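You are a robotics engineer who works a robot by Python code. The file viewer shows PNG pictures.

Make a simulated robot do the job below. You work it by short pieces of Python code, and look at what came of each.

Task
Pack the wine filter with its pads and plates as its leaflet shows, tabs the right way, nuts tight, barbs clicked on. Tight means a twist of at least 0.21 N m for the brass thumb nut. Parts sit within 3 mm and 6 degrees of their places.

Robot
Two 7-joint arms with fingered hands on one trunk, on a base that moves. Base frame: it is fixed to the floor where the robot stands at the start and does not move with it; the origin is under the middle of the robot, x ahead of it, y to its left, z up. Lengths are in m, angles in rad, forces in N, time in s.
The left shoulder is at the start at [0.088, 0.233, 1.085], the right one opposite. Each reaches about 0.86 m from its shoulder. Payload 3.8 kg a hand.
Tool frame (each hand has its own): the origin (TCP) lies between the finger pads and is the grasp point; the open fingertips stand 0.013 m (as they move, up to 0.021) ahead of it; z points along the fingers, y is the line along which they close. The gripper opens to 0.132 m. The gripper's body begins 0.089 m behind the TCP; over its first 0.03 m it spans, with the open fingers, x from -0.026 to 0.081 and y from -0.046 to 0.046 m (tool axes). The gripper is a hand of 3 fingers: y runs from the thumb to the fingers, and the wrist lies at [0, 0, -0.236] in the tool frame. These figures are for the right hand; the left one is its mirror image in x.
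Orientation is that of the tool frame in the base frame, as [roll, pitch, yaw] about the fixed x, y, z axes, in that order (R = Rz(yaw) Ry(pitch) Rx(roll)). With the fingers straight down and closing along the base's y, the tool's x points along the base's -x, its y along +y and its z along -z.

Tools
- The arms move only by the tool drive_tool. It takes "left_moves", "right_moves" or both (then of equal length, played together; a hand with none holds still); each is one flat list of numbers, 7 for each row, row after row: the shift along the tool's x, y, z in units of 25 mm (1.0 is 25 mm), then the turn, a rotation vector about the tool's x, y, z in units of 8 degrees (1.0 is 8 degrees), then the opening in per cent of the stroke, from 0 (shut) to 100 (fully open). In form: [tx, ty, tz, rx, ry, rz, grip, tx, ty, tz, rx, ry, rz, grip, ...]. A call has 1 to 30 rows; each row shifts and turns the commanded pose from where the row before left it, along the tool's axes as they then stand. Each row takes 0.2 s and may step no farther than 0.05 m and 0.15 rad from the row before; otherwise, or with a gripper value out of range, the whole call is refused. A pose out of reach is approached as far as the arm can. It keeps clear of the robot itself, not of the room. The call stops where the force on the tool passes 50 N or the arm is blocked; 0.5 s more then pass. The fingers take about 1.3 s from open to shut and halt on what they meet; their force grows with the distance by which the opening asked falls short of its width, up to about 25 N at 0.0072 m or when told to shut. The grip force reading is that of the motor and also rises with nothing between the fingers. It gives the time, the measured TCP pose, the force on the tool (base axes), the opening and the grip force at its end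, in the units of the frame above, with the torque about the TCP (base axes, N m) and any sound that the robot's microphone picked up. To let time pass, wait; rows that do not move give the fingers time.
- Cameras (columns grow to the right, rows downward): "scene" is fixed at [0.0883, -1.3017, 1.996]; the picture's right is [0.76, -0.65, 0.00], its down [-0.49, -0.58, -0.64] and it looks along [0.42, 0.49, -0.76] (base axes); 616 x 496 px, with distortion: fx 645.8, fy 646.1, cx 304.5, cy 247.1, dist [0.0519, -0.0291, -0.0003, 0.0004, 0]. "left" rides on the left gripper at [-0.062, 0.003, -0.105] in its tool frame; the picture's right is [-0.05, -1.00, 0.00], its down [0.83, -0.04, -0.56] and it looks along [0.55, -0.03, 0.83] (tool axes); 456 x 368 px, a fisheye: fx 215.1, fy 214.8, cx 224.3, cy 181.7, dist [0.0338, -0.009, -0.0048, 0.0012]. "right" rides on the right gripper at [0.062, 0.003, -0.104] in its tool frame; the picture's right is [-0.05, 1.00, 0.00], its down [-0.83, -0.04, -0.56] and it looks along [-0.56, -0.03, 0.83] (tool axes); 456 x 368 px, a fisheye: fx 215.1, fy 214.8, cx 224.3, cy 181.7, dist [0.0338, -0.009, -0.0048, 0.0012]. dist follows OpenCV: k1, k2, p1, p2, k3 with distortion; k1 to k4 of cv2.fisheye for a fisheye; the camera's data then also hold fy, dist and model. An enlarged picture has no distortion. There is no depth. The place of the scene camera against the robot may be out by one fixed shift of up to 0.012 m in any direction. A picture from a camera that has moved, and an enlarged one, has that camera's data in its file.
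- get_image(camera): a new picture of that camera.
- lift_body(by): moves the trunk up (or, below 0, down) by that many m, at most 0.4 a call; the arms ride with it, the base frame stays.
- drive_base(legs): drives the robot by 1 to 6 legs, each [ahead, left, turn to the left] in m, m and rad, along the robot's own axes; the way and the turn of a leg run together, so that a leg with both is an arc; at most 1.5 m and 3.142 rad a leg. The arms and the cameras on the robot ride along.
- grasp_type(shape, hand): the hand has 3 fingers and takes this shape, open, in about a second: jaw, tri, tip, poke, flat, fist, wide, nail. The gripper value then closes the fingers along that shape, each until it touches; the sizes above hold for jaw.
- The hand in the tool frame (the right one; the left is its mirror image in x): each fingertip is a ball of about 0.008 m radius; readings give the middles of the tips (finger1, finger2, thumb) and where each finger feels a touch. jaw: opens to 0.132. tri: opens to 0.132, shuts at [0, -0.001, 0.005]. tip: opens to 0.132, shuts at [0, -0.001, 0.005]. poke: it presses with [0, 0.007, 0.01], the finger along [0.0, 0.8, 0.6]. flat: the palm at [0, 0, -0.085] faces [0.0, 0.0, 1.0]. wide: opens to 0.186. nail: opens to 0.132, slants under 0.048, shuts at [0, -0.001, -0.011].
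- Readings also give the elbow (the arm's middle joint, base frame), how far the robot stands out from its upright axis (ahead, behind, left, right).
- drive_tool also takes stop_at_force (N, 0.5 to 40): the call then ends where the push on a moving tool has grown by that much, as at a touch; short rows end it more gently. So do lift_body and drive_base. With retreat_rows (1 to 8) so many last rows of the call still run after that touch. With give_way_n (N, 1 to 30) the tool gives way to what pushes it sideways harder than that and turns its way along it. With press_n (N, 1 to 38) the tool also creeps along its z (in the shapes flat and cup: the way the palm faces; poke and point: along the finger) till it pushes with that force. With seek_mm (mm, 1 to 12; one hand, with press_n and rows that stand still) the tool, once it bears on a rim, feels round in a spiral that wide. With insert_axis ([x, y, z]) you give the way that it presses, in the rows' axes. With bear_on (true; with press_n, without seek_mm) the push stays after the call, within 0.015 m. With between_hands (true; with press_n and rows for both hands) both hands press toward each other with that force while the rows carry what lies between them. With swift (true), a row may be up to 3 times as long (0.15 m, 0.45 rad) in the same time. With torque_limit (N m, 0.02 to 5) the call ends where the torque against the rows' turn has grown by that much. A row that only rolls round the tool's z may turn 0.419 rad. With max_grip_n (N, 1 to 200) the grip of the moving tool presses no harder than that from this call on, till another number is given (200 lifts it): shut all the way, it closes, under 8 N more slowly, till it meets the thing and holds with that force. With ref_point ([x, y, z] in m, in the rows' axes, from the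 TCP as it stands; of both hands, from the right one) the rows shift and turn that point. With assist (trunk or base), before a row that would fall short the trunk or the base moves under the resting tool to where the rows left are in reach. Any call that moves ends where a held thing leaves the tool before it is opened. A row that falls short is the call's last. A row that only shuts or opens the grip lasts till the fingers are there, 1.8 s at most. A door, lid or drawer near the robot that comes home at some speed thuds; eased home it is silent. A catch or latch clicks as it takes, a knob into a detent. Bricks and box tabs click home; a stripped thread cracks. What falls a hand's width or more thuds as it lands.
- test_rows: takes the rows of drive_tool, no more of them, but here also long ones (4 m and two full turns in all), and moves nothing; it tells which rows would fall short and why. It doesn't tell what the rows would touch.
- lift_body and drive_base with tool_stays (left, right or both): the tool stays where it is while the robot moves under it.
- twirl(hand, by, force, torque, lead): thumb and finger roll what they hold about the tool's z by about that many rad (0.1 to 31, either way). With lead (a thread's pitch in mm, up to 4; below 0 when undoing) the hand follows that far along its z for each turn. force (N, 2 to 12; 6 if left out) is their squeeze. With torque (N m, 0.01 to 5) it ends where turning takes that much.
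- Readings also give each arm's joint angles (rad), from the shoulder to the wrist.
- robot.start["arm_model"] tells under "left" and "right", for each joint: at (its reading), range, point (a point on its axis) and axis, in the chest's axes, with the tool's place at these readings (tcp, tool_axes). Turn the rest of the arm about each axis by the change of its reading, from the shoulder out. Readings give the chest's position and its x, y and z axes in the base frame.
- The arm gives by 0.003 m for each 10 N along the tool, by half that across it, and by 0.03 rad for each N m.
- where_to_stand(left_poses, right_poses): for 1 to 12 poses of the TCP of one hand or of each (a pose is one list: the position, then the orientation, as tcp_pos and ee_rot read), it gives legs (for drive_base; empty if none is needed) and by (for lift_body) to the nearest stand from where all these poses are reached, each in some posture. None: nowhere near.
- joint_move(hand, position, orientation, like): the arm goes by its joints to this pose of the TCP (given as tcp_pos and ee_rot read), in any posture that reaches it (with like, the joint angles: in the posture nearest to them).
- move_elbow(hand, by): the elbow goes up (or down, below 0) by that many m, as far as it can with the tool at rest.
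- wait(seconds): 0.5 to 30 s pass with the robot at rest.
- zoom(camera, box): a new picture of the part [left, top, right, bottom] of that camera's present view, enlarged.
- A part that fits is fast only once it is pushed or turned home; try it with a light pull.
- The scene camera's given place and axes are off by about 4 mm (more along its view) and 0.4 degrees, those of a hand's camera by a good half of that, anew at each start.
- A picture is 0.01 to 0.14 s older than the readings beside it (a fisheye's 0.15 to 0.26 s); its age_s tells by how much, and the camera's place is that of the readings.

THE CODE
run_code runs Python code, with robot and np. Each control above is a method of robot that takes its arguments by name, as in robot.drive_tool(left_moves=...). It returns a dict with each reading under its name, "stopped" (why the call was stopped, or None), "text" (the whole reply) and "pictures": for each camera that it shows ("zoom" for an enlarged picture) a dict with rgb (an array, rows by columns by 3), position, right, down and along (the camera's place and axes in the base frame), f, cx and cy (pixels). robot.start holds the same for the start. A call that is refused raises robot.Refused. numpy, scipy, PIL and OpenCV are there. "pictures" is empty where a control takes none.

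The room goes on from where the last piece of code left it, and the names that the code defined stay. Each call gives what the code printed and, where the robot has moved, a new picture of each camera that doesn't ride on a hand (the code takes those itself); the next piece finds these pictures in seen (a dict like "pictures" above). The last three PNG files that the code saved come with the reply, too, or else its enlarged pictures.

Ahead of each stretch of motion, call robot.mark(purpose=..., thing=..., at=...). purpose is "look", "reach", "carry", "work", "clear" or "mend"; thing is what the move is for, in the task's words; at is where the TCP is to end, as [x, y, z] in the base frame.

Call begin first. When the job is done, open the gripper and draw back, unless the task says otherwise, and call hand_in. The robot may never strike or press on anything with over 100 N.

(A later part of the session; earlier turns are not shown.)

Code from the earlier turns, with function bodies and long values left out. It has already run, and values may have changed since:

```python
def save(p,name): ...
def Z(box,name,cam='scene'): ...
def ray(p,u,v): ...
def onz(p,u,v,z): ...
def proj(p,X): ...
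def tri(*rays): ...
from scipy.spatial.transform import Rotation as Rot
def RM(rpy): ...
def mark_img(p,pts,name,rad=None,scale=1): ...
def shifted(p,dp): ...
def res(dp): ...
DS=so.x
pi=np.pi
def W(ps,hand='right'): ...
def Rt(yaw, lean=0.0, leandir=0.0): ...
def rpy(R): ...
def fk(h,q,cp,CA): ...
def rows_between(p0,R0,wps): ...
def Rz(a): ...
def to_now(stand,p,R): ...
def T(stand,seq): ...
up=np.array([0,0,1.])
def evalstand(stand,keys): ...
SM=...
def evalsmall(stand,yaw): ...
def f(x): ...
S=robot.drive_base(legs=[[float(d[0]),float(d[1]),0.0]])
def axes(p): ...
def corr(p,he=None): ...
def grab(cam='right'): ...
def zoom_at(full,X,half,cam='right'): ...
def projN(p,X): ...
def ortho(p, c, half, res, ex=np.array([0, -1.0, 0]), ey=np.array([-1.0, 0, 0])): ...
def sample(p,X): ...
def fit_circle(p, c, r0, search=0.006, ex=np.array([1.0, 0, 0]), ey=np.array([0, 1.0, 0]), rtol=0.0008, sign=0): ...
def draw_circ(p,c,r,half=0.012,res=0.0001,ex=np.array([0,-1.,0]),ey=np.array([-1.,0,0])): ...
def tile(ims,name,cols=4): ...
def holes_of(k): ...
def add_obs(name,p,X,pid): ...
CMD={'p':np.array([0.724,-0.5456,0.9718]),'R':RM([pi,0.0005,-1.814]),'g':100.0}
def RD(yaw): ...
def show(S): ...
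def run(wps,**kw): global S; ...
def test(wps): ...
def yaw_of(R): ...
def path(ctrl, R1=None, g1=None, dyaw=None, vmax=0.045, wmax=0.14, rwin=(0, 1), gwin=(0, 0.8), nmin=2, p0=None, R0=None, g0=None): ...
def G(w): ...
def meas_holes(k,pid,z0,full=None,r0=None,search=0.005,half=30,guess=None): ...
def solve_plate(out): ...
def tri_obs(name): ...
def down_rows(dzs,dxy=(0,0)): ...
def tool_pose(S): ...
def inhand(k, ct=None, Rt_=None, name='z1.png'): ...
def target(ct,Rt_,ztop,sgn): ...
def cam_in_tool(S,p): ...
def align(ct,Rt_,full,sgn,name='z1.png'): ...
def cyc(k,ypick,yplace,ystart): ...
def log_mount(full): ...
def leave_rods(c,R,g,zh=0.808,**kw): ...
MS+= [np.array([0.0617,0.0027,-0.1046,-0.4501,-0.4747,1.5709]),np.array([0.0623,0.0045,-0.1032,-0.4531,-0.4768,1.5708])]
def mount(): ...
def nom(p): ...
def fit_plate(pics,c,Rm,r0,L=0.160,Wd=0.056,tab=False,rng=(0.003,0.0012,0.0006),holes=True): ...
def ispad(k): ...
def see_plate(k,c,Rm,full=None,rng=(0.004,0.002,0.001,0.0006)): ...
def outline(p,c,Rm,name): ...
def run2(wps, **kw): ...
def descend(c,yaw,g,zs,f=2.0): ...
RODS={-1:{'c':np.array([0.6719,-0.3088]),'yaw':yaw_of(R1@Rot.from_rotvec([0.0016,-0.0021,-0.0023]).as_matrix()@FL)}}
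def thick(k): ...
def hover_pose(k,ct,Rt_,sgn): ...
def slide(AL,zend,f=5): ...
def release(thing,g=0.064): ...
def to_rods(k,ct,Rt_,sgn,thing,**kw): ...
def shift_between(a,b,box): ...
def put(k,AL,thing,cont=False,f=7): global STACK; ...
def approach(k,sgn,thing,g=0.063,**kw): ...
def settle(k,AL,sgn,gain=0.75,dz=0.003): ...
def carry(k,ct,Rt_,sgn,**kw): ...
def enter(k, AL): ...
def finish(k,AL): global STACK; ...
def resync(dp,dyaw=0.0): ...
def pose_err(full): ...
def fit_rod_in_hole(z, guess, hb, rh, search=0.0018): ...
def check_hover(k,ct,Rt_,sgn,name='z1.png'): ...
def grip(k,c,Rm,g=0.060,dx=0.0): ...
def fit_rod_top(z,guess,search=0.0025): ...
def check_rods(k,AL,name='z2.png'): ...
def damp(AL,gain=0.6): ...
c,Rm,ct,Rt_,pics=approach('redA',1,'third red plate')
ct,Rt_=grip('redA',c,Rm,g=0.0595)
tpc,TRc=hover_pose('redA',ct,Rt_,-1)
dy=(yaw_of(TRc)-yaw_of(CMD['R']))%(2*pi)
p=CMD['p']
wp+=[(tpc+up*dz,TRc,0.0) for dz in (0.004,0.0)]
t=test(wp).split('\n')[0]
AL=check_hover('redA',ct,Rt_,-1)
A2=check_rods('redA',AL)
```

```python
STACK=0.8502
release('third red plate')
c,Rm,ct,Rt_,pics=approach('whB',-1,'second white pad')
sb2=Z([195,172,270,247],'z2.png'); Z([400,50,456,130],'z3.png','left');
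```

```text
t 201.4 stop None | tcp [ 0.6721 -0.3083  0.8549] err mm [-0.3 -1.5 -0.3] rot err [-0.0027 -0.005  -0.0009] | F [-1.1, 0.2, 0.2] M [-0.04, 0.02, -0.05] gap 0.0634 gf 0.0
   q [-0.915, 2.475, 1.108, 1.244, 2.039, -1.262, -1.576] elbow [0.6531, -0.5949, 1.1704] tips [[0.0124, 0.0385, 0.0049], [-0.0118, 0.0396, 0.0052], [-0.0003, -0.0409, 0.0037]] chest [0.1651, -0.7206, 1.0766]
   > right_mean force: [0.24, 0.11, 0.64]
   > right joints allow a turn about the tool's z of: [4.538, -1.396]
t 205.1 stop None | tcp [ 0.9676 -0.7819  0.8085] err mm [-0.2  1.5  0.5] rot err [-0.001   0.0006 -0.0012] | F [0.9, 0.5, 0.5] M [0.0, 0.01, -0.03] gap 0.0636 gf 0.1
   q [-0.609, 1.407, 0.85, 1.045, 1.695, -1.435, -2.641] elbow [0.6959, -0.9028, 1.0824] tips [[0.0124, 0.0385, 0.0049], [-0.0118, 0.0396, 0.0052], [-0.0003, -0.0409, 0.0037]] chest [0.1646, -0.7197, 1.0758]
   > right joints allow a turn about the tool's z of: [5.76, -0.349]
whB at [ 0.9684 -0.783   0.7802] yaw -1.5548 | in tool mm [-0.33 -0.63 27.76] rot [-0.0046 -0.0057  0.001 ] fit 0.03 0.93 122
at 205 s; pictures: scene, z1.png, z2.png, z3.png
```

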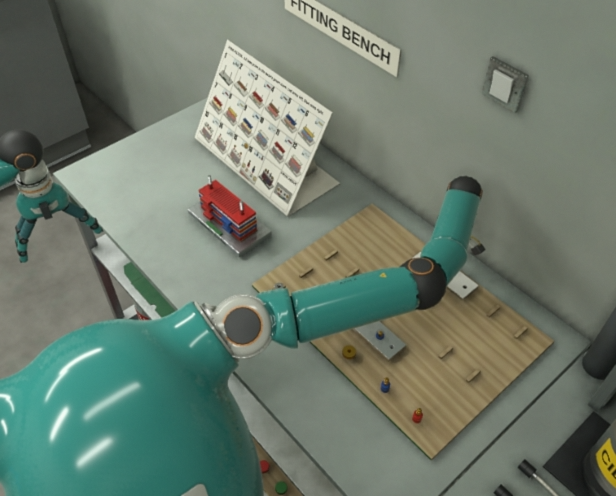

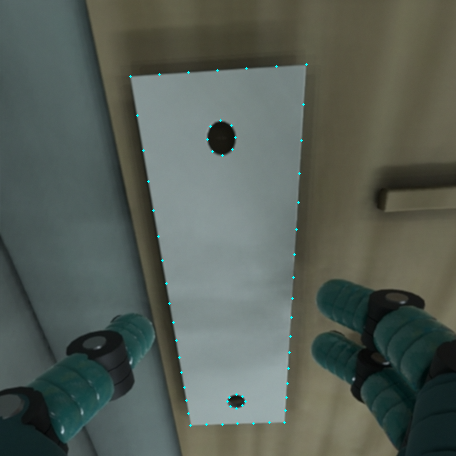

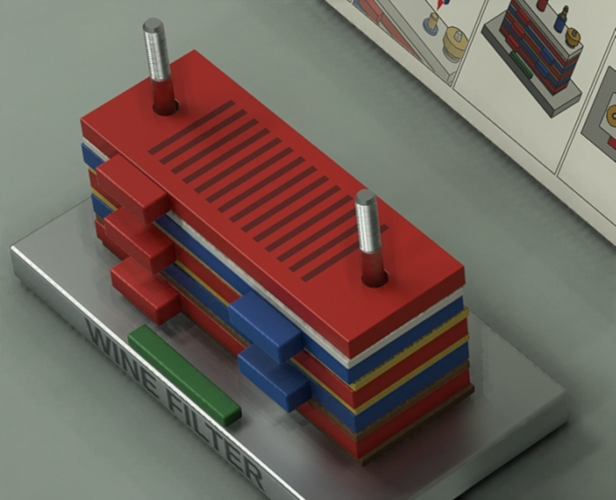

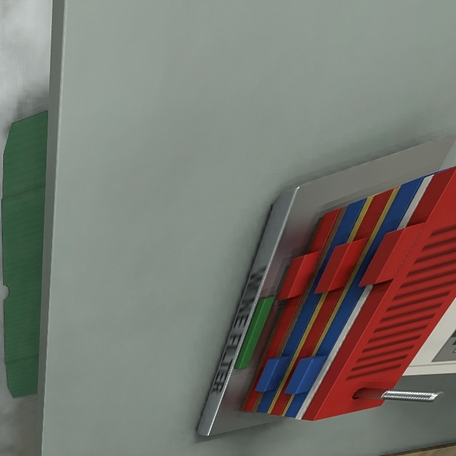

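```python
def thick(k): return 0.004 if ispad(k) else 0.010
ct,Rt_=grip('whB',c,Rm,g=0.0595)
RODS[-1]={'c':np.array([0.6708,-0.3084]),'yaw':1.6245-pi}
AL=to_rods('whB',ct,Rt_,-1,'second white pad')
```

```text
t 207.1 stop stopped in row 5 (right hand): the force on the tool changed by as much as was asked; the commanded pose now lies on the row's line, as far along as the tool got | tcp [ 0.9699 -0.7824  0.7828] err mm [0. 0. 0.] rot err [0. 0. 0.] | F [0.0, 0.4, 0.4] M [0.02, 0.02, 0.01] gap 0.0596 gf 0.0
   q [-0.539, 1.396, 0.756, 1.025, 1.684, -1.395, -2.651] elbow [0.6992, -0.8976, 1.0708] tips [[0.0127, 0.0375, 0.005], [-0.0119, 0.0377, 0.0051], [0.0005, -0.0396, 0.0041]] chest [0.1646, -0.7197, 1.0758]
   > right joints allow a turn about the tool's z of: [5.76, -0.349]
   > stopped in row 5 (right hand): the force on the tool changed by as much as was asked; the commanded pose now lies on the row's line, as far along as the tool got
t 208.2 stop None | tcp [ 0.9699 -0.7826  0.7828] err mm [1.1 0.4 0. ] rot err [-0.001   0.0006 -0.0002] | F [-0.4, -0.6, 0.5] M [-0.01, 0.02, -0.01] gap 0.0509 gf 9.4
   q [-0.539, 1.396, 0.757, 1.025, 1.684, -1.395, -2.651] elbow [0.6992, -0.8976, 1.0708] tips [[0.0122, 0.0339, 0.0049], [-0.0119, 0.0335, 0.0048], [0.0002, -0.0351, 0.0036]] chest [0.1646, -0.7197, 1.0758]
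   > right_mean force: [0.08, -0.16, 0.43]
   > right_touch: [[0.0117, 0.0272, 0.0062], [-0.0119, 0.0283, 0.0064], [-0.0001, -0.0275, 0.0043]]
   > right joints allow a turn about the tool's z of: [5.76, -0.349]
whB at [ 0.9684 -0.7827  0.78  ] yaw -1.5559 | in tool mm [-0.38  0.41  2.76] rot [-0.0012 -0.006   0.0011] fit 0.033 0.89 122
t 212.6 stop None | tcp [ 0.6714 -0.3087  0.9069] err mm [0.2 0.  0.9] rot err [ 0.0008  0.0038 -0.    ] | F [-0.6, -0.2, -0.1] M [0.03, -0.03, 0.03] gap 0.0508 gf 9.9
   q [-0.913, 2.429, 1.288, 1.227, 1.97, -1.433, -1.564] elbow [0.6598, -0.6064, 1.1748] tips [[0.0122, 0.0339, 0.0049], [-0.0119, 0.0335, 0.0048], [-0.0001, -0.034, 0.0039]] chest [0.1646, -0.7198, 1.0763]
   > right_touch: [[0.0113, 0.0277, 0.0052], [-0.0124, 0.0282, 0.0042], [0.0006, -0.0284, 0.0038]]
   > right joints allow a turn about the tool's z of: [4.712, -1.396]
whB at [ 0.6707 -0.3081  0.903 ] yaw -1.5177 | in tool mm [-0.64  0.51  2.95] rot [ 0.0032 -0.0078  0.0017] fit 0.043 1.0 122
hole 5.02 1.0 vs model [ 0.07 -0.05  0.  ] | rod score 7.9 visible 1.0 vs predicted [-1.   0.9  0. ] | off mm [ 0.42  0.43 -0.  ] pose err [-1.2  0.3  1.6] [ 0.0009  0.0044 -0.0019] dyaw 0.0022
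at 213 s; pictures: scene, z3.png, z1.png
```

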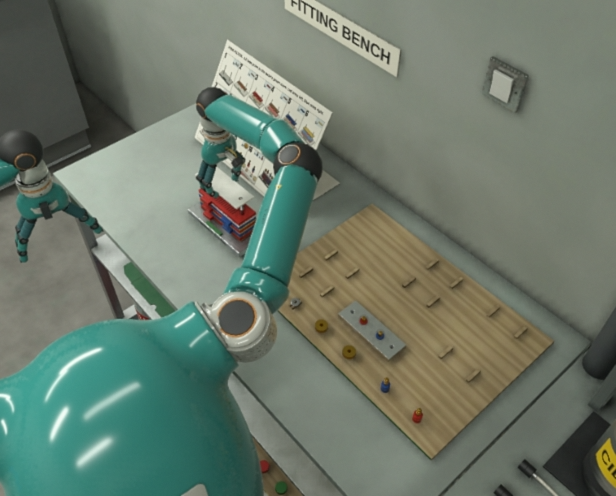

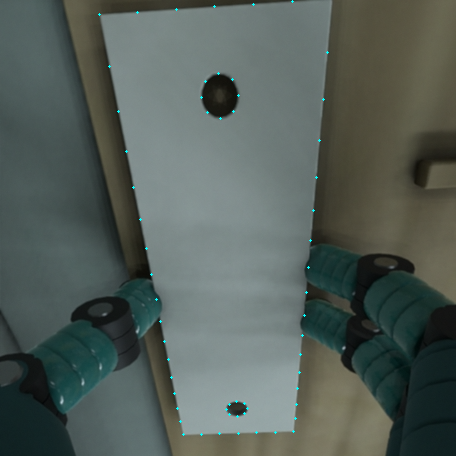

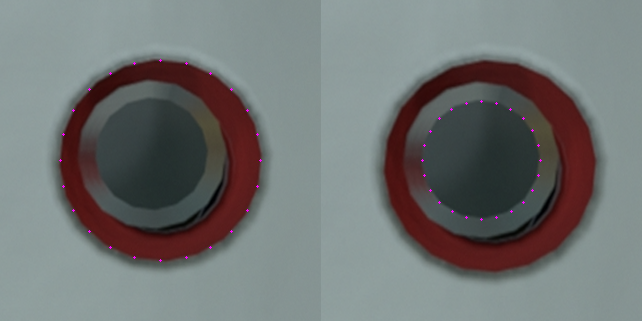

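```python
enter('whB',damp(AL,0.6)); assert S['stopped'] is None
A2=check_rods('whB',AL); assert A2['ok']
finish('whB',damp(A2,0.85))
sb2=Z([195,172,270,247],'z1.png')
```

```text
t 214.8 stop None | tcp [ 0.6721 -0.3093  0.8787] err mm [ 0.7 -0.8  0.3] rot err [-0.0012  0.0027 -0.0062] | F [0.0, 0.0, -1.0] M [0.02, -0.02, -0.02] gap 0.0508 gf 9.7
   q [-0.956, 2.436, 1.269, 1.243, 1.97, -1.368, -1.562] elbow [0.6633, -0.6011, 1.1665] tips [[0.0122, 0.0339, 0.0049], [-0.0119, 0.0335, 0.0048], [-0.0001, -0.034, 0.0039]] chest [0.1646, -0.7198, 1.0763]
   > right_touch: [[0.0117, 0.0276, 0.0051], [-0.0122, 0.0273, 0.0059], [0.0002, -0.028, 0.0036]]
   > right joints allow a turn about the tool's z of: [4.712, -1.396]
whB at [ 0.6709 -0.3079  0.8756] yaw -1.5156 | in tool mm [-0.65  0.49  2.86] rot [ 0.0024 -0.0071  0.0018] fit 0.041 0.86 122
near off mm [0.49 0.54 0.  ] far side off [0.07 0.   0.  ] dyaw 0.0036 [1.0, 1.0] rods yaw -1.512 centre [ 0.6714 -0.3073]
t 217.7 stop None | tcp [ 0.6716 -0.3083  0.8592] err mm [-0.  -0.3  1.6] rot err [-0.0012  0.0027  0.0002] | F [-0.7, 0.5, -0.2] M [0.0, 0.02, 0.0] gap 0.0508 gf 10.0
   q [-0.99, 2.445, 1.255, 1.246, 1.97, -1.321, -1.571] elbow [0.6639, -0.6025, 1.16] tips [[0.0122, 0.0339, 0.0049], [-0.0119, 0.0335, 0.0048], [-0.0001, -0.034, 0.0039]] chest [0.1646, -0.7199, 1.0763]
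   > right_touch: [[0.0122, 0.028, 0.005], [-0.0118, 0.0282, 0.0053], [-0.0001, -0.0279, 0.0035]]
   > right joints allow a turn about the tool's z of: [4.712, -1.396]
whB at [ 0.6711 -0.3074  0.8547] yaw -1.512 | in tool mm [-0.66  0.47  2.86] rot [ 0.0012 -0.007   0.0018] fit 0.036 0.94 122
at 218 s; pictures: scene, z2.png, r.png, z1.png
```

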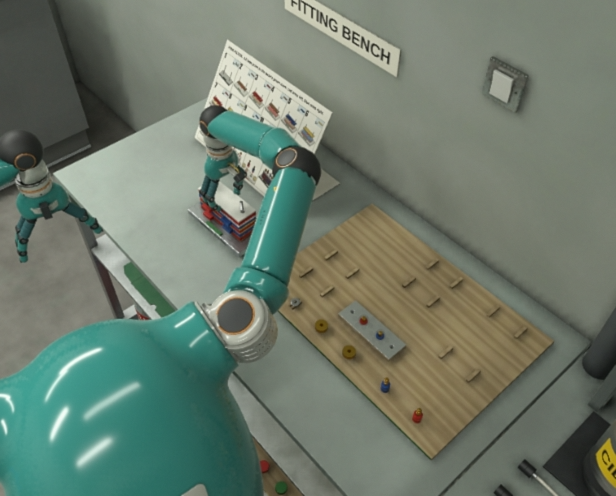

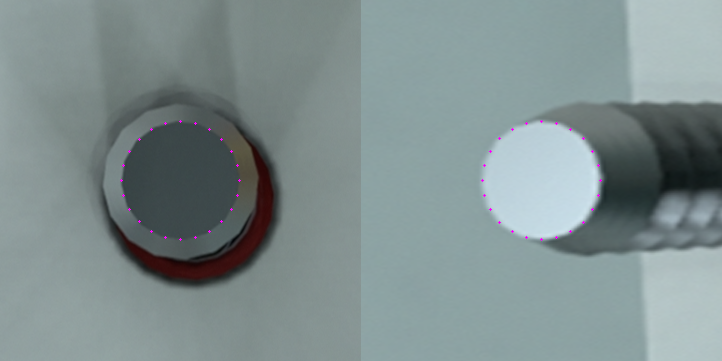

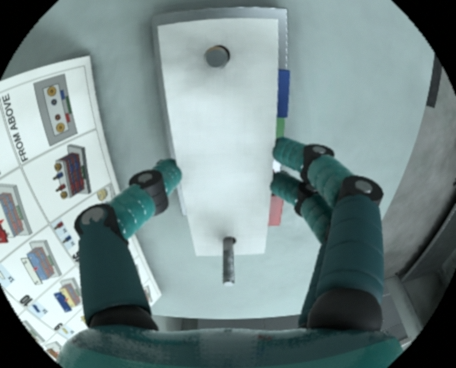

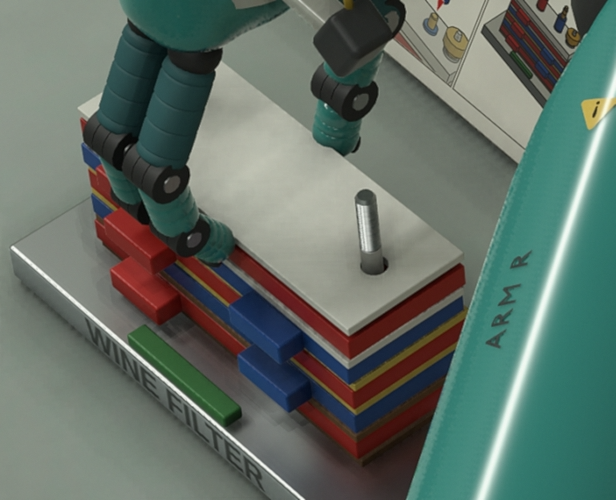

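```python
release('second white pad')
c,Rm,ct,Rt_,pics=approach('top',-1,'top plate')
full=grab(); save(full,'r.png')
sb2=Z([195,172,270,247],'z2.png')
```

```text
t 218.8 stop None | tcp [ 0.6711 -0.3092  0.8586] err mm [-0.5 -1.2  1. ] rot err [ 0.0008  0.0028 -0.0008] | F [0.2, 0.2, -0.8] M [0.02, -0.04, 0.0] gap 0.0633 gf 0.1
   q [-0.991, 2.447, 1.255, 1.246, 1.97, -1.318, -1.571] elbow [0.6635, -0.6004, 1.1585] tips [[0.012, 0.0393, 0.0054], [-0.0118, 0.0396, 0.0054], [0.0007, -0.0409, 0.0042]] chest [0.1646, -0.7198, 1.0763]
   > right_mean force: [0.06, 0.09, -0.26]
   > right joints allow a turn about the tool's z of: [4.712, -1.396]
t 222.0 stop None | tcp [ 0.7222 -0.7892  0.808 ] err mm [ 1.7 -1.1  0. ] rot err [-0.004  -0.0027  0.0038] | F [0.2, 0.7, 0.1] M [-0.03, -0.01, -0.01] gap 0.0637 gf 0.1
   q [-0.846, 0.82, 1.145, 2.246, 1.468, -1.552, -2.026] elbow [0.5683, -1.0477, 1.0534] tips [[0.0124, 0.0394, 0.0054], [-0.0118, 0.0396, 0.0054], [0.0007, -0.0409, 0.0042]] chest [0.1657, -0.7198, 1.0736]
   > right joints allow a turn about the tool's z of: [5.061, -0.873]
top at [ 0.7179 -0.7865  0.7783] yaw -1.5604 | in tool mm [-1.62  2.57 29.72] rot [-0.0096 -0.0054  0.0066] fit 0.033 0.87 82
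at 222 s; pictures: scene, z1.png, r.png, z2.png
```

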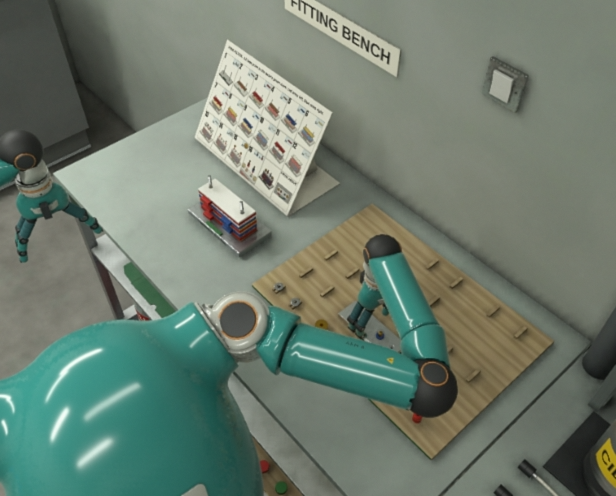

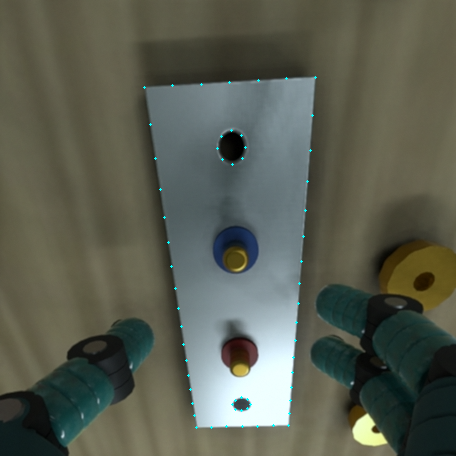

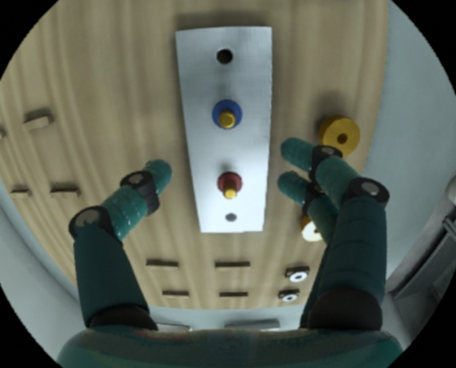

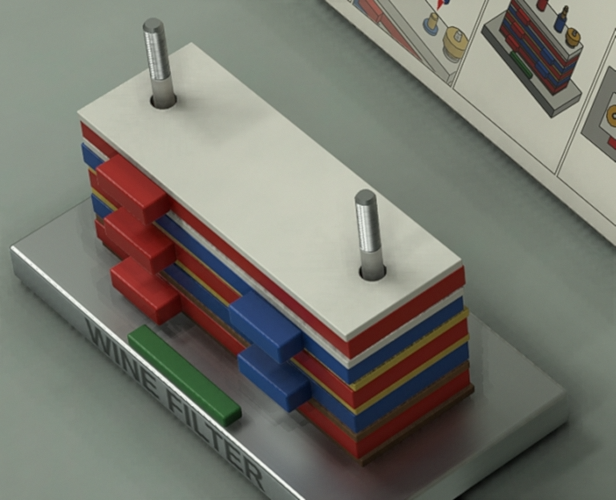

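```python
topfull=nom(full)
zport=[nom(zoom_at(topfull,c+Rm[:,0]*s*0.025+up*0.01,30)) for s in (1,-1)]; topc,topR=c.copy(),Rm.copy()
znut=nom(zoom_at(topfull,SM['n2'],34))
tile([np.asarray(z['rgb']).astype('uint8') for z in zport+[znut]],'z2.png')
ct,Rt_=grip('top',c,Rm,g=0.0595)
tpc,TRc=hover_pose('top',ct,Rt_,-1)
wp=carry('top',ct,Rt_,-1)[:-1]; t=test(wp).split('\n')[0]; assert 'every' in t
robot.mark(purpose='carry',thing='top plate',at=[0.671,-0.308,0.869])
run(wp); assert S['stopped'] is None
AL=check_hover('top',ct,Rt_,-1)
```

```text
t 224.6 stop stopped in row 9 (right hand): the force on the tool changed by as much as was asked; the commanded pose now lies on the row's line, as far along as the tool got | tcp [ 0.7182 -0.7868  0.7833] err mm [0. 0. 0.] rot err [0. 0. 0.] | F [0.1, -0.1, 0.3] M [-0.01, 0.0, 0.01] gap 0.0595 gf 0.1
   q [-0.822, 0.812, 1.058, 2.248, 1.401, -1.51, -2.005] elbow [0.571, -1.0461, 1.0433] tips [[0.0117, 0.0388, 0.0044], [-0.0119, 0.0384, 0.0056], [0.0006, -0.0392, 0.0045]] chest [0.1655, -0.7199, 1.0736]
   > right joints allow a turn about the tool's z of: [5.061, -0.873]
   > stopped in row 9 (right hand): the force on the tool changed by as much as was asked; the commanded pose now lies on the row's line, as far along as the tool got
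t 225.5 stop None | tcp [ 0.7194 -0.7878  0.784 ] err mm [ 1.1 -1.3  1.7] rot err [-0.004  -0.0036  0.0014] | F [1.1, 0.3, -0.2] M [-0.02, 0.06, -0.03] gap 0.0506 gf 17.6
   q [-0.822, 0.812, 1.059, 2.246, 1.403, -1.51, -2.009] elbow [0.571, -1.0461, 1.0433] tips [[0.0111, 0.0324, 0.0048], [-0.0121, 0.0334, 0.0047], [-0.0004, -0.0347, 0.0038]] chest [0.1657, -0.7198, 1.0736]
   > right_mean force: [0.34, 0.2, 0.5]
   > right_touch: [[0.0107, 0.0283, 0.0062], [-0.0118, 0.0286, 0.0067], [0.0002, -0.0275, 0.0034]]
   > right joints allow a turn about the tool's z of: [5.061, -0.873]
top at [ 0.7192 -0.7867  0.779 ] yaw -1.5571 | in tool mm [ 0.17 -0.91  3.32] rot [-0.01   -0.0076 -0.0034] fit 0.04 0.86 82
t 229.2 stop None | tcp [ 0.6692 -0.3089  0.9173] err mm [-0.7 -0.6  0.8] rot err [ 0.0025  0.0016 -0.0005] | F [1.1, -0.5, -3.2] M [0.0, -0.03, 0.0] gap 0.0504 gf 18.4
   q [-0.883, 2.421, 1.311, 1.236, 1.951, -1.473, -1.546] elbow [0.6623, -0.6046, 1.1739] tips [[0.0111, 0.0324, 0.0048], [-0.0121, 0.0334, 0.0047], [0.0009, -0.0347, 0.0033]] chest [0.1655, -0.7193, 1.0725]
   > right_touch: [[0.0111, 0.0278, 0.0051], [-0.0116, 0.0285, 0.0045], [-0.0011, -0.0283, 0.0043]]
   > right joints allow a turn about the tool's z of: [4.712, -1.396]
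top at [ 0.6698 -0.3085  0.9134] yaw -1.5178 | in tool mm [0.21 0.09 3.09] rot [-0.0043 -0.0178 -0.0025] fit 0.038 0.99 82
hole 5.14 0.84 vs model [ 0.61 -0.43  0.  ] | rod score 7.0 visible 0.83 vs predicted [-0.7  0.8  0. ] | off mm [ 0.84  1.45 -0.  ] pose err [-1.1 -0.3  1.2] [ 0.0022  0.0003 -0.0005] dyaw 0.0011
at 229 s; pictures: scene, z2.png, z3.png, z1.png
```

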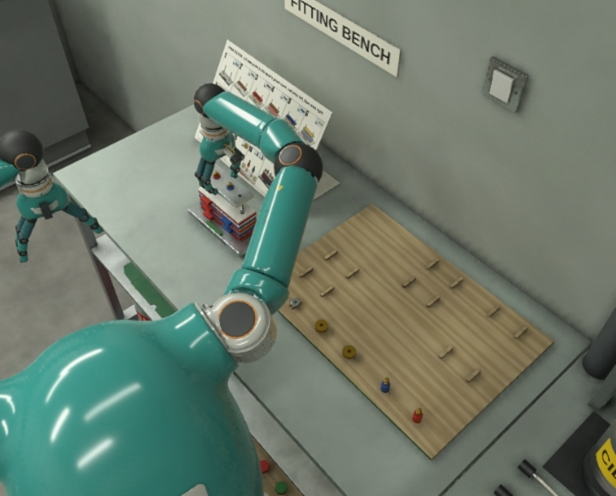

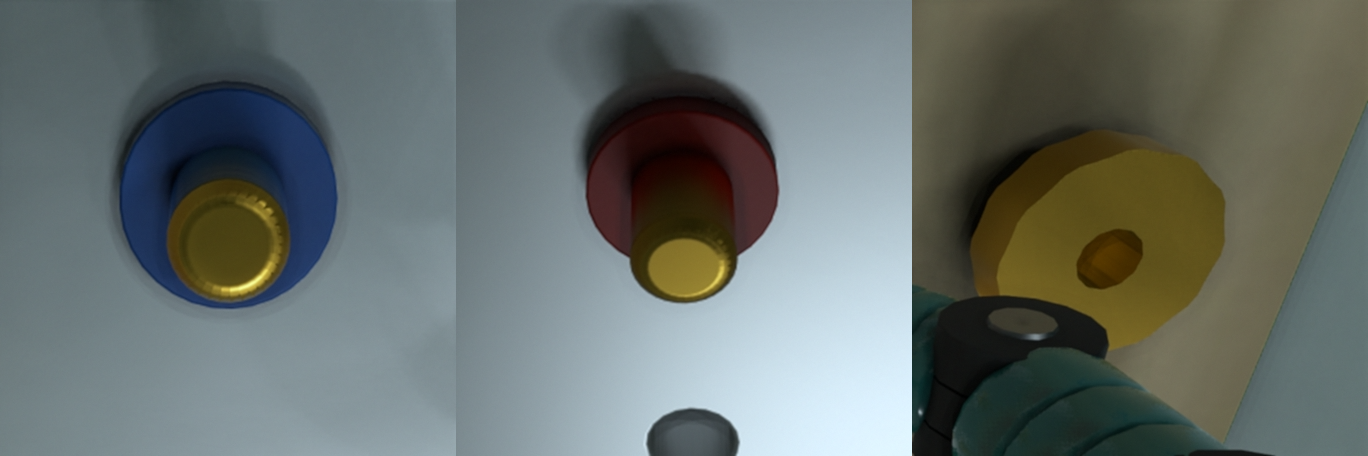

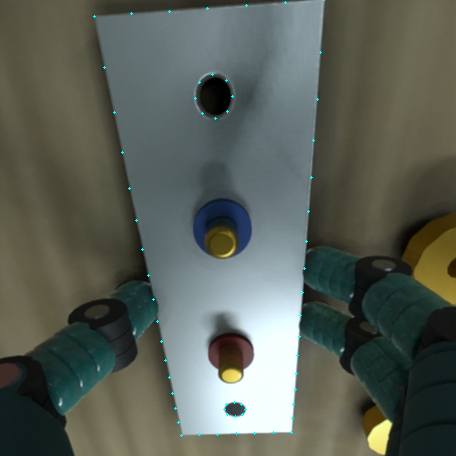

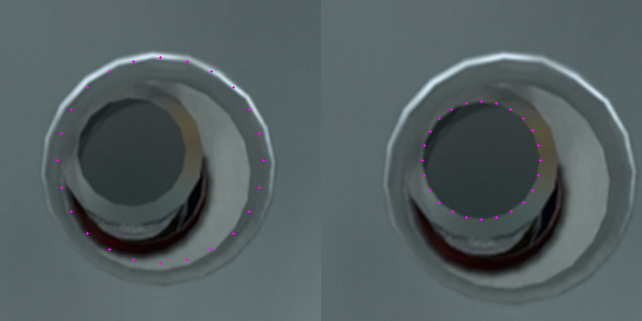

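```python
def thick(k): return 0.004 if ispad(k) else (0.0115 if k=='top' else 0.010)
enter('top',damp(AL,0.8)); assert S['stopped'] is None
A2=check_rods('top',AL); print(A2['ok'],STACK)
```

```text
t 231.5 stop None | tcp [ 0.6701 -0.3093  0.8876] err mm [-0.4 -2.2  1.5] rot err [ 0.0025  0.0016 -0.0016] | F [-0.5, 0.6, -2.6] M [0.05, -0.01, 0.01] gap 0.0504 gf 17.8
   q [-0.915, 2.435, 1.251, 1.25, 1.969, -1.386, -1.55] elbow [0.6612, -0.603, 1.1695] tips [[0.0111, 0.0324, 0.0048], [-0.0121, 0.0334, 0.0047], [0.0009, -0.0347, 0.0033]] chest [0.1657, -0.7201, 1.0726]
   > right_touch: [[0.0109, 0.028, 0.0051], [-0.0118, 0.0279, 0.0058], [0.0, -0.0275, 0.0044]]
   > right joints allow a turn about the tool's z of: [4.538, -1.396]
top at [ 0.6704 -0.3073  0.883 ] yaw -1.5166 | in tool mm [0.18 0.13 3.13] rot [-0.002  -0.0198 -0.0026] fit 0.033 0.99 82
near off mm [-0.89  0.15  0.  ] far side off [0.56 0.03 0.  ] dyaw -0.0117 [0.96, 0.96] rods yaw -1.5283 centre [ 0.6695 -0.3072]
True 0.8542
at 231 s; pictures: scene, z2.png
```

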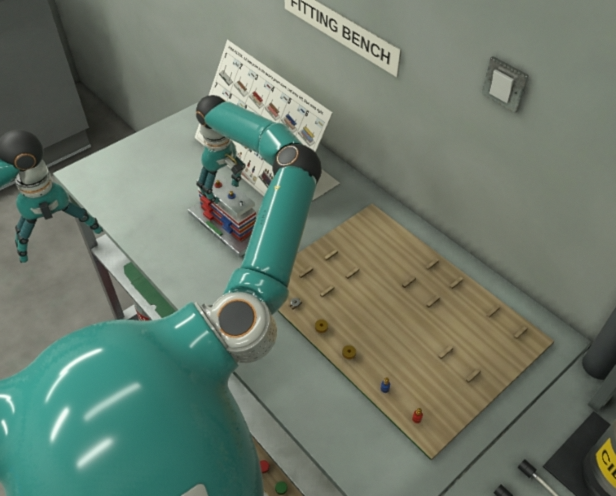

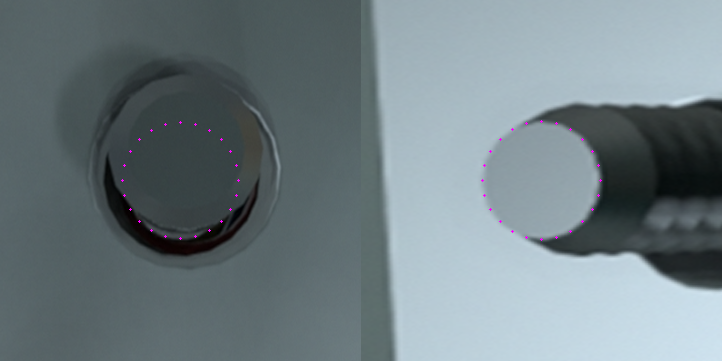

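```python
A2['p']=CMD['p']+np.array([0.0006,-0.0001,0]); A2['R']=CMD['R']
STACK-=0.001
finish('top',A2)
sb2=Z([195,165,275,245],'z1.png')
```

```text
t 234.3 stop None | tcp [ 0.6714 -0.3077  0.8688] err mm [ 0.3 -0.5  0.5] rot err [ 0.0025  0.0016 -0.0016] | F [-0.1, 0.5, -2.5] M [-0.05, -0.01, 0.02] gap 0.0504 gf 18.3
   q [-0.944, 2.442, 1.239, 1.251, 1.969, -1.342, -1.552] elbow [0.6644, -0.6025, 1.1659] tips [[0.0111, 0.0324, 0.0048], [-0.0121, 0.0334, 0.0047], [0.0009, -0.0347, 0.0033]] chest [0.1658, -0.7201, 1.0726]
   > right_touch: [[0.0114, 0.0281, 0.006], [-0.0119, 0.0278, 0.0054], [-0.0005, -0.028, 0.004]]
   > right joints allow a turn about the tool's z of: [4.538, -1.396]
top at [ 0.671  -0.3074  0.8652] yaw -1.5166 | in tool mm [0.17 0.12 3.09] rot [-0.0014 -0.0137 -0.0026] fit 0.036 0.98 82
at 234 s; pictures: scene, r.png, z1.png
```

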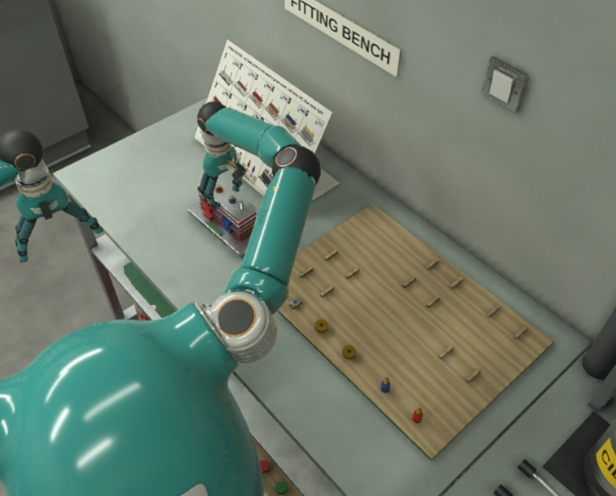

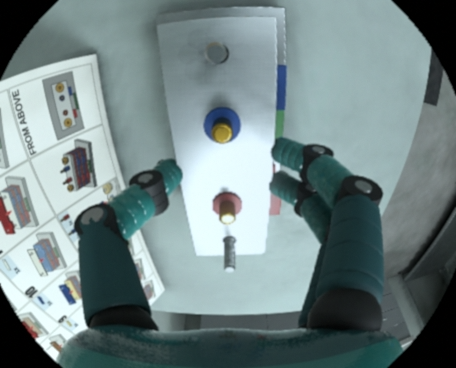

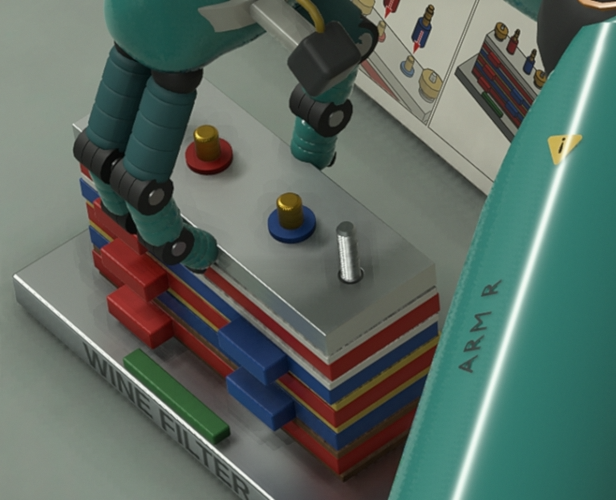

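```python
run2(down_rows([0.0007]*6),stop_at_force=2.0)
c,Rm,ct,Rt_,pics=see_plate('top',CMD['p']+CMD['R']@A2['ct'],CMD['R']@A2['Rt'],None,rng=(0.001,0.0006,0.0004))
release('top plate')
full=grab(); save(full,'r.png'); topfull2=full; S_top=S
sb2=Z([195,165,275,245],'z1.png')
RC2=np.array([0.6715,-0.3107,0])
for k,cc in SM.items():
    for yaw in (-pi,-pi/2):
        seq=[(RC2+up*0.925,-pi/2),(np.array([0.68,-0.47,0.91]),yaw),(cc*[1,1,0]+[0.02,0.03,0.85],yaw),(cc*[1,1,0]+up*0.82,yaw),(cc*[1,1,0]+up*0.78,yaw),(cc*[1,1,0]+up*0.82,yaw),(cc*[1,1,0]+[0.03,0.06,0.87],yaw),(RC2+[0,0.06,0.93],-pi/2),(RC2+[0,0.06,0.87],-pi/2)]
        print(k,round(yaw,2),test([(p,RD(y),50) for p,y in seq]).split('\n')[0][:170])
```

```text
t 235.5 stop stopped in row 3 (right hand): the force on the tool changed by as much as was asked; the commanded pose now lies on the row's line, as far along as the tool got | tcp [ 0.6713 -0.3082  0.8683] err mm [0. 0. 0.] rot err [0. 0. 0.] | F [-0.3, -0.6, -2.5] M [0.03, 0.05, -0.03] gap 0.0504 gf 17.8
   q [-0.946, 2.442, 1.237, 1.253, 1.969, -1.342, -1.552] elbow [0.6644, -0.6025, 1.1659] tips [[0.0111, 0.0324, 0.0048], [-0.0121, 0.0334, 0.0047], [0.0009, -0.0347, 0.0033]] chest [0.1657, -0.7202, 1.0726]
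   > right_touch: [[0.0111, 0.0272, 0.0045], [-0.0123, 0.0284, 0.0051], [0.0003, -0.0273, 0.0037]]
   > right joints allow a turn about the tool's z of: [4.538, -1.396]
   > stopped in row 3 (right hand): the force on the tool changed by as much as was asked; the commanded pose now lies on the row's line, as far along as the tool got
top at [ 0.6711 -0.3074  0.8654] yaw -1.5165 | in tool mm [0.13 0.02 2.9 ] rot [-0.0049 -0.0077 -0.0028] fit 0.046 1.0 82
t 236.6 stop None | tcp [ 0.6713 -0.3081  0.8683] err mm [ 0.2 -0.9  0. ] rot err [ 0.0025  0.0016 -0.0016] | F [-0.1, -0.3, 0.3] M [-0.03, -0.01, 0.0] gap 0.0633 gf 0.1
   q [-0.944, 2.442, 1.237, 1.253, 1.969, -1.34, -1.55] elbow [0.6644, -0.6025, 1.1659] tips [[0.0119, 0.0396, 0.0052], [-0.0121, 0.0395, 0.0051], [-0.0002, -0.0415, 0.0035]] chest [0.1656, -0.7203, 1.0726]
   > right_mean force: [-0.23, -0.19, -0.41]
   > right joints allow a turn about the tool's z of: [4.538, -1.396]
w1 -3.14 right hand would fall short: row 8, 9 (row 8: joint 2 at its end (1 is at the shoulder); short by 0.019 m and 0.122 rad; another posture of the arm reaches the last pose;
w1 -1.57 right hand would fall short: row 8, 9 (row 8: joint 2 at its end (1 is at the shoulder); short by 0.018 m and 0.0 rad; another posture of the arm reaches the last pose; w
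w2 -3.14 right hand would fall short: row 8, 9 (row 8: joint 2 at its end (1 is at the shoulder); short by 0.018 m and 0.087 rad; another posture of the arm reaches the last pose;
w2 -1.57 right hand would fall short: row 8, 9 (row 8: joint 2 at its end (1 is at the shoulder); short by 0.02 m and 0.0 rad; another posture of the arm reaches the last pose; wi
n1 -3.14 right hand would fall short: row 8, 9 (row 8: joint 2 at its end (1 is at the shoulder); short by 0.018 m and 0.07 rad; another posture of the arm reaches the last pose; 
n1 -1.57 right hand would fall short: row 8, 9 (row 8: joint 2 at its end (1 is at the shoulder); short by 0.02 m and 0.0 rad; another posture of the arm reaches the last pose; wi
n2 -3.14 right hand would fall short: row 4, 6, 8, 9 (row 4: joint 1, 4 at its end (1 is at the shoulder); short by 0.012 m and 0.0 rad; another posture of the arm reaches the las
n2 -1.57 right hand would fall short: row 4, 6, 8, 9 (row 4: joint 1, 4 at its end (1 is at the shoulder); short by 0.012 m and 0.0 rad; another posture of the arm reaches the las
bb -3.14 right hand would fall short: row 8, 9 (row 8: joint 2 at its end (1 is at the shoulder); short by 0.019 m and 0.052 rad; another posture of the arm reaches the last pose;
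bb -1.57 right hand would fall short: row 8, 9 (row 8: joint 2 at its end (1 is at the shoulder); short by 0.018 m and 0.0 rad; another posture of the arm reaches the last pose; w
br -3.14 right hand would fall short: row 8, 9 (row 8: joint 2 at its end (1 is at the shoulder); short by 0.018 m and 0.035 rad; another posture of the arm reaches the last pose;
br -1.57 right hand would fall short: row 8, 9 (row 8: joint 2 at its end (1 is at the shoulder); short by 0.017 m and 0.0 rad; another posture of the arm reaches the last pose; w
at 237 s; pictures: scene, r.png, z1.png
```

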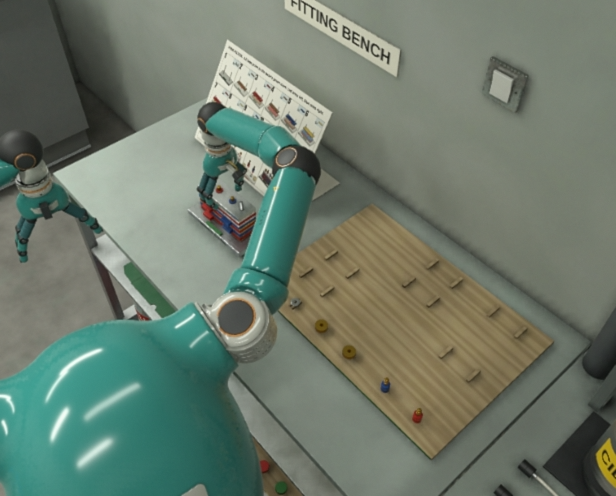

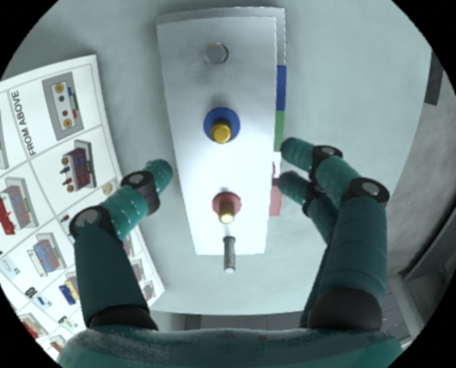

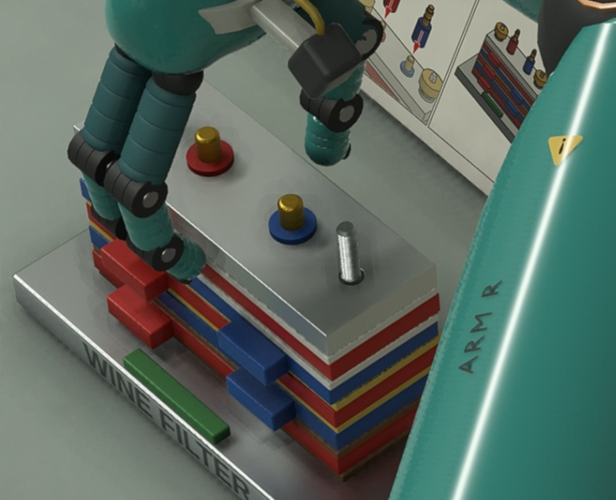

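```python
def T2(stand,seq):
    bx,by,psi=S['robot x, y, heading']; wps=[]
    for p,yaw in seq:
        q,R=to_now(stand,p,RD(yaw)); wps.append((Rz(psi)@q+[bx,by,0],Rz(psi)@R,50))
    return test(wps).split('\n')[0]
TL=np.array([0.6683,-0.2488,0]);TRr=np.array([0.6747,-0.3726,0])
def small_ok(stand,k):
    cc=SM[k]*[1,1,0]; yaw=-pi if k[0]=='w' else -pi/2
    seq=[(RC2+up*0.925,-pi/2),(TL+up*0.93,-pi/2),(TL+up*0.87,-pi/2),(TL+up*0.93,-pi/2),(np.array([0.67,-0.45,0.92]),yaw),(cc+up*0.85,yaw),(cc+up*0.78,yaw),(cc+up*0.86,yaw),(TRr+up*0.94,-pi/2),(TRr+up*0.87,-pi/2),(TL+up*0.94,-pi/2),(TL+up*0.87,-pi/2)]
    return T2(stand,seq)
for stand in ((0.12,-0.66,1.328),(0.10,-0.62,1.328),(0.08,-0.64,1.328),(0.10,-0.56,1.328),(0.06,-0.68,1.328)):
    print(stand)
    for k in SM:
        t=small_ok(stand,k)
        if 'every' not in t: print('   ',k,t[28:140])
```

```text
(0.12, -0.66, 1.328)
    br  row 6, 7, 8 (row 6: joint 7 at its end (1 is at the shoulder); short by 0.02 m and 0.0 rad; another posture of 
(0.1, -0.62, 1.328)
    br  row 6, 7, 8, 9 (row 6: joint 7 at its end (1 is at the shoulder); short by 0.057 m and 0.0 rad; another posture
(0.08, -0.64, 1.328)
    br  row 6, 7, 8 (row 6: joint 1, 7 at its end (1 is at the shoulder); short by 0.037 m and 0.017 rad; another postu
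(0.1, -0.56, 1.328)
    bb  row 6, 7, 8 (row 6: joint 1, 7 at its end (1 is at the shoulder); short by 0.025 m and 0.017 rad; another postu
    br  row 6, 7, 8, 9 (row 6: joint 7 at its end (1 is at the shoulder); short by 0.118 m and 0.0 rad; another posture
(0.06, -0.68, 1.328)
at 237 s; pictures: scene
```

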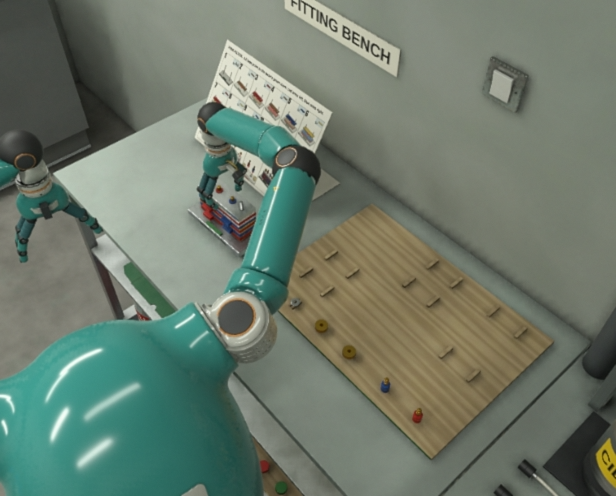

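```python
p=CMD['p']
robot.mark(purpose='reach',thing='first washer',at=[0.634,-0.560,0.784])
wp=path([np.array([p[0],p[1]-0.02,0.93]),[0.665,-0.43,0.925],[0.645,-0.52,0.875]],RD(-pi+0.6),G(0.10),rwin=(0.25,1.0),gwin=(0.3,1.0),dyaw=-pi/2+0.6-0.05)
t=test(wp).split('\n')[0]; print(len(wp),t); assert 'every' in t
run(wp)
bx,by,psi=S['robot x, y, heading']
d=Rz(-psi)@np.array([0.10-bx,-0.63-by,0])
S=robot.drive_base(legs=[[float(d[0]),float(d[1]),0.0]],tool_stays='right'); show(S); print(S['robot x, y, heading'])
S=robot.grasp_type(shape='tip',hand='right'); show(S)
full=grab(); save(full,'r.png'); save(grab('left'),'l.png')
```

```text
12 every row is in reach
t 239.4 stop None | tcp [ 0.6451 -0.5215  0.8743] err mm [ 0.1 -1.5 -0.7] rot err [-0.0002 -0.0025 -0.0014] | F [0.2, 0.0, -0.8] M [0.0, -0.02, -0.01] gap 0.0979 gf 0.0
   q [-0.791, 1.752, 1.227, 2.136, 1.754, -1.429, -0.271] elbow [0.7143, -0.8095, 1.1481] tips [[0.0121, 0.0574, 0.0054], [-0.0125, 0.0584, 0.0048], [0.0005, -0.0594, 0.0042]] chest [0.1656, -0.7198, 1.0717]
   > right joints allow a turn about the tool's z of: [3.142, -2.618]
t 242.9 stop None | tcp [ 0.6453 -0.5178  0.8745] err mm [ 0.3  2.2 -0.5] rot err [-0.0016  0.0013  0.0026] | F [-0.1, 0.2, 0.3] M [-0.01, -0.01, 0.04] gap 0.0979 gf 0.0
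   q [-0.831, 1.278, 1.288, 2.244, 1.682, -1.578, -0.604] elbow [0.6176, -0.8149, 1.1084] tips [[0.0121, 0.0574, 0.0054], [-0.0125, 0.0584, 0.0048], [0.0005, -0.0594, 0.0042]] chest [0.1119, -0.5875, 1.0743]
[0.1027, -0.6249, 1.329]
t 243.8 stop None | tcp [ 0.6454 -0.5174  0.8745] err mm [ 0.4  2.6 -0.5] rot err [-0.0016  0.0013  0.0026] | F [-0.2, -0.7, 0.4] M [-0.02, 0.02, -0.05] gap 0.1307 gf 0.0
   q [-0.831, 1.278, 1.288, 2.244, 1.682, -1.578, -0.604] elbow [0.6176, -0.8149, 1.1084] tips [[0.012, 0.0737, 0.0057], [-0.0125, 0.0746, 0.0049], [-0.0004, -0.074, 0.0055]] chest [0.1121, -0.5873, 1.0742]
at 244 s; pictures: scene, r.png, l.png
```

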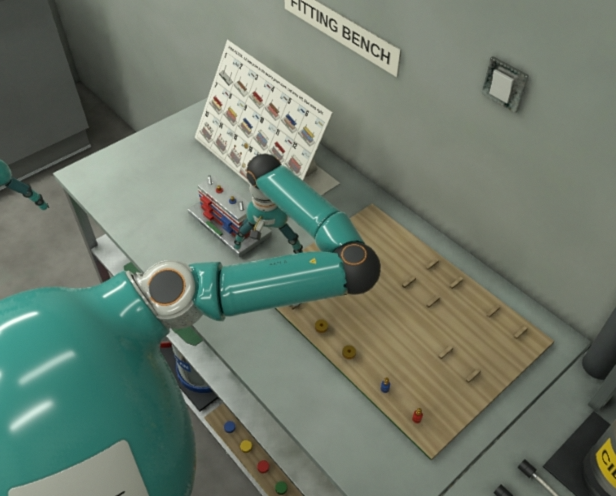

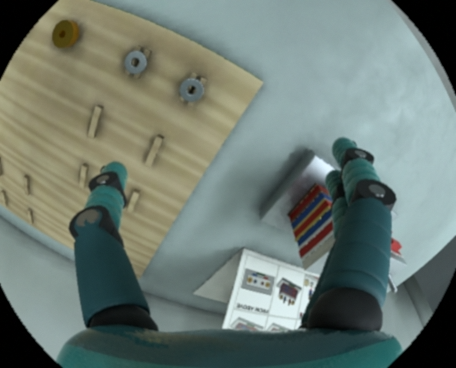

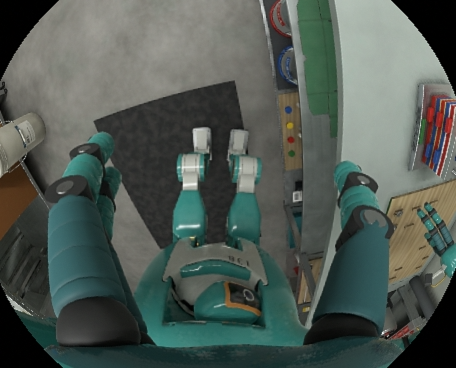

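```python
def mount():
    m=np.mean(MS,0); return np.array([0.0645,0.0022,-0.1042]),Rot.from_rotvec(m[3:]).as_matrix()
CMD['g']=100.0
e,r=pose_err(full); print(e,r)
def pose_err(full):
    e1=np.array(S['right_tcp_pos'])-CMD['p']
    r1=Rot.from_matrix(RM(S['right_ee_rot'])@CMD['R'].T).as_rotvec(); r2=Rot.from_matrix(axes(full)@axes(nom(full)).T).as_rotvec(); r=(r1+r2)/2
    e2=np.array(full['position'])-Rot.from_rotvec(r).as_matrix()@CMD['R']@np.array([0.062,0.003,-0.1042])-CMD['p']
    return (e1+e2)/2,r
e,r=pose_err(full); print(e,r); resync(e,r[2]*0.7)
scn=shifted(grab('scene'),DS); ims=[]
for k,z0,rr in (('w1',0.7795,(0.0045,0.011)),('w2',0.7795,(0.0045,0.011)),('n1',0.782,(0.004,0.0148))):
    X=np.array([*SM[k][:2],z0]); z=nom(zoom_at(nom(full),X,26))
    for r0 in rr:
        cc,r_,e_,g=fit_circle(z,X,r0,0.005,rtol=0.0008); print(k,cc,round(r_*1000,2),round(g,2)); ims.append(draw_circ(z,cc,r_,0.02,0.00015))
tile(ims,'z1.png',cols=4)
```

```text
[0.0009 0.0038 0.0002] [-0.0019  0.0005  0.0024]
[0.0001 0.0027 0.0002] [-0.0019  0.0005  0.0024]
w1 [ 0.6342 -0.5604  0.7795] 4.49 1.0
w1 [ 0.6342 -0.5603  0.7795] 10.95 0.94
w2 [ 0.6349 -0.6203  0.7795] 4.51 0.96
w2 [ 0.635  -0.6203  0.7795] 10.92 1.0
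n1 [ 0.6367 -0.7121  0.782 ] 4.36 0.91
n1 [ 0.6367 -0.7121  0.782 ] 15.05 0.81
at 244 s; pictures: z1.png
```

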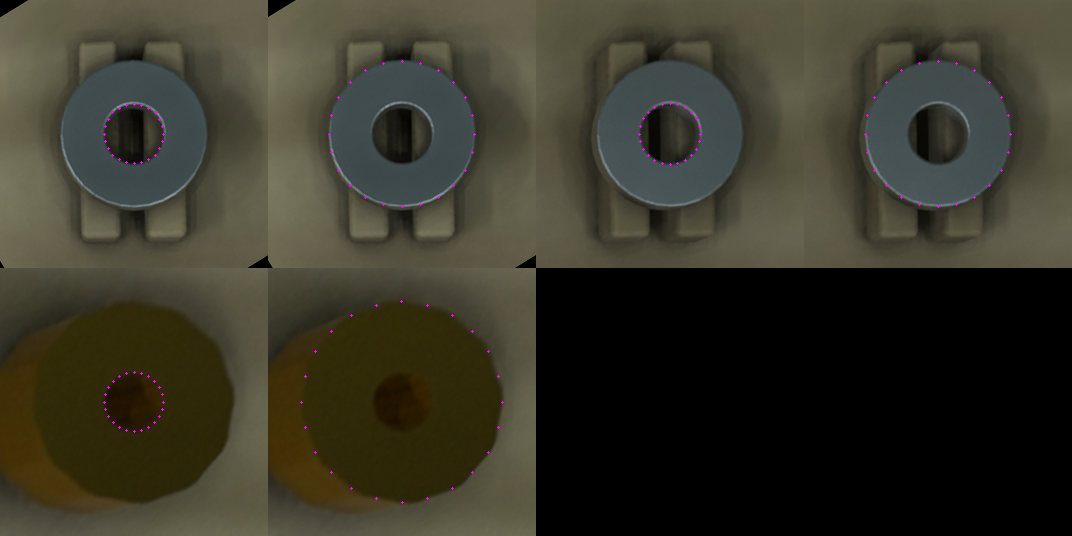

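```python
W1=np.array([0.6342,-0.5603,0]);W2=np.array([0.635,-0.6203,0])
wp=path([W1+[0.003,0.008,0.83],W1+up*0.803],RD(-pi+0.016),G(0.034),gwin=(0,0.5),nmin=7)
robot.mark(purpose='reach',thing='first washer',at=[0.634,-0.560,0.784])
run(wp)
full=grab(); save(full,'r.png'); z=nom(zoom_at(nom(full),W1+up*0.785,70)); save(z,'z1.png')
print(pose_err(full))
sz=zoom_at(shifted(grab('scene'),DS),W1+up*0.81,35,'scene'); save(sz,'z2.png')
```

```text
t 245.6 stop None | tcp [ 0.6345 -0.5627  0.8034] err mm [ 0.3 -2.4  0.4] rot err [-0.0026  0.001  -0.0024] | F [0.2, 0.3, -0.8] M [-0.03, -0.02, -0.01] gap 0.0382 gf 0.1
   q [-0.796, 1.107, 1.035, 2.335, 1.471, -1.47, -0.072] elbow [0.5865, -0.8549, 1.0755] tips [[0.0114, 0.0262, 0.0047], [-0.0123, 0.0259, 0.0053], [-0.0001, -0.0313, 0.005]] chest [0.1118, -0.5877, 1.0747]
   > right joints allow a turn about the tool's z of: [3.142, -2.793]
(array([-0.0001, -0.0015,  0.0001]), array([-0.0025,  0.0012, -0.0022]))
at 246 s; pictures: scene, r.png, z1.png, z2.png
```

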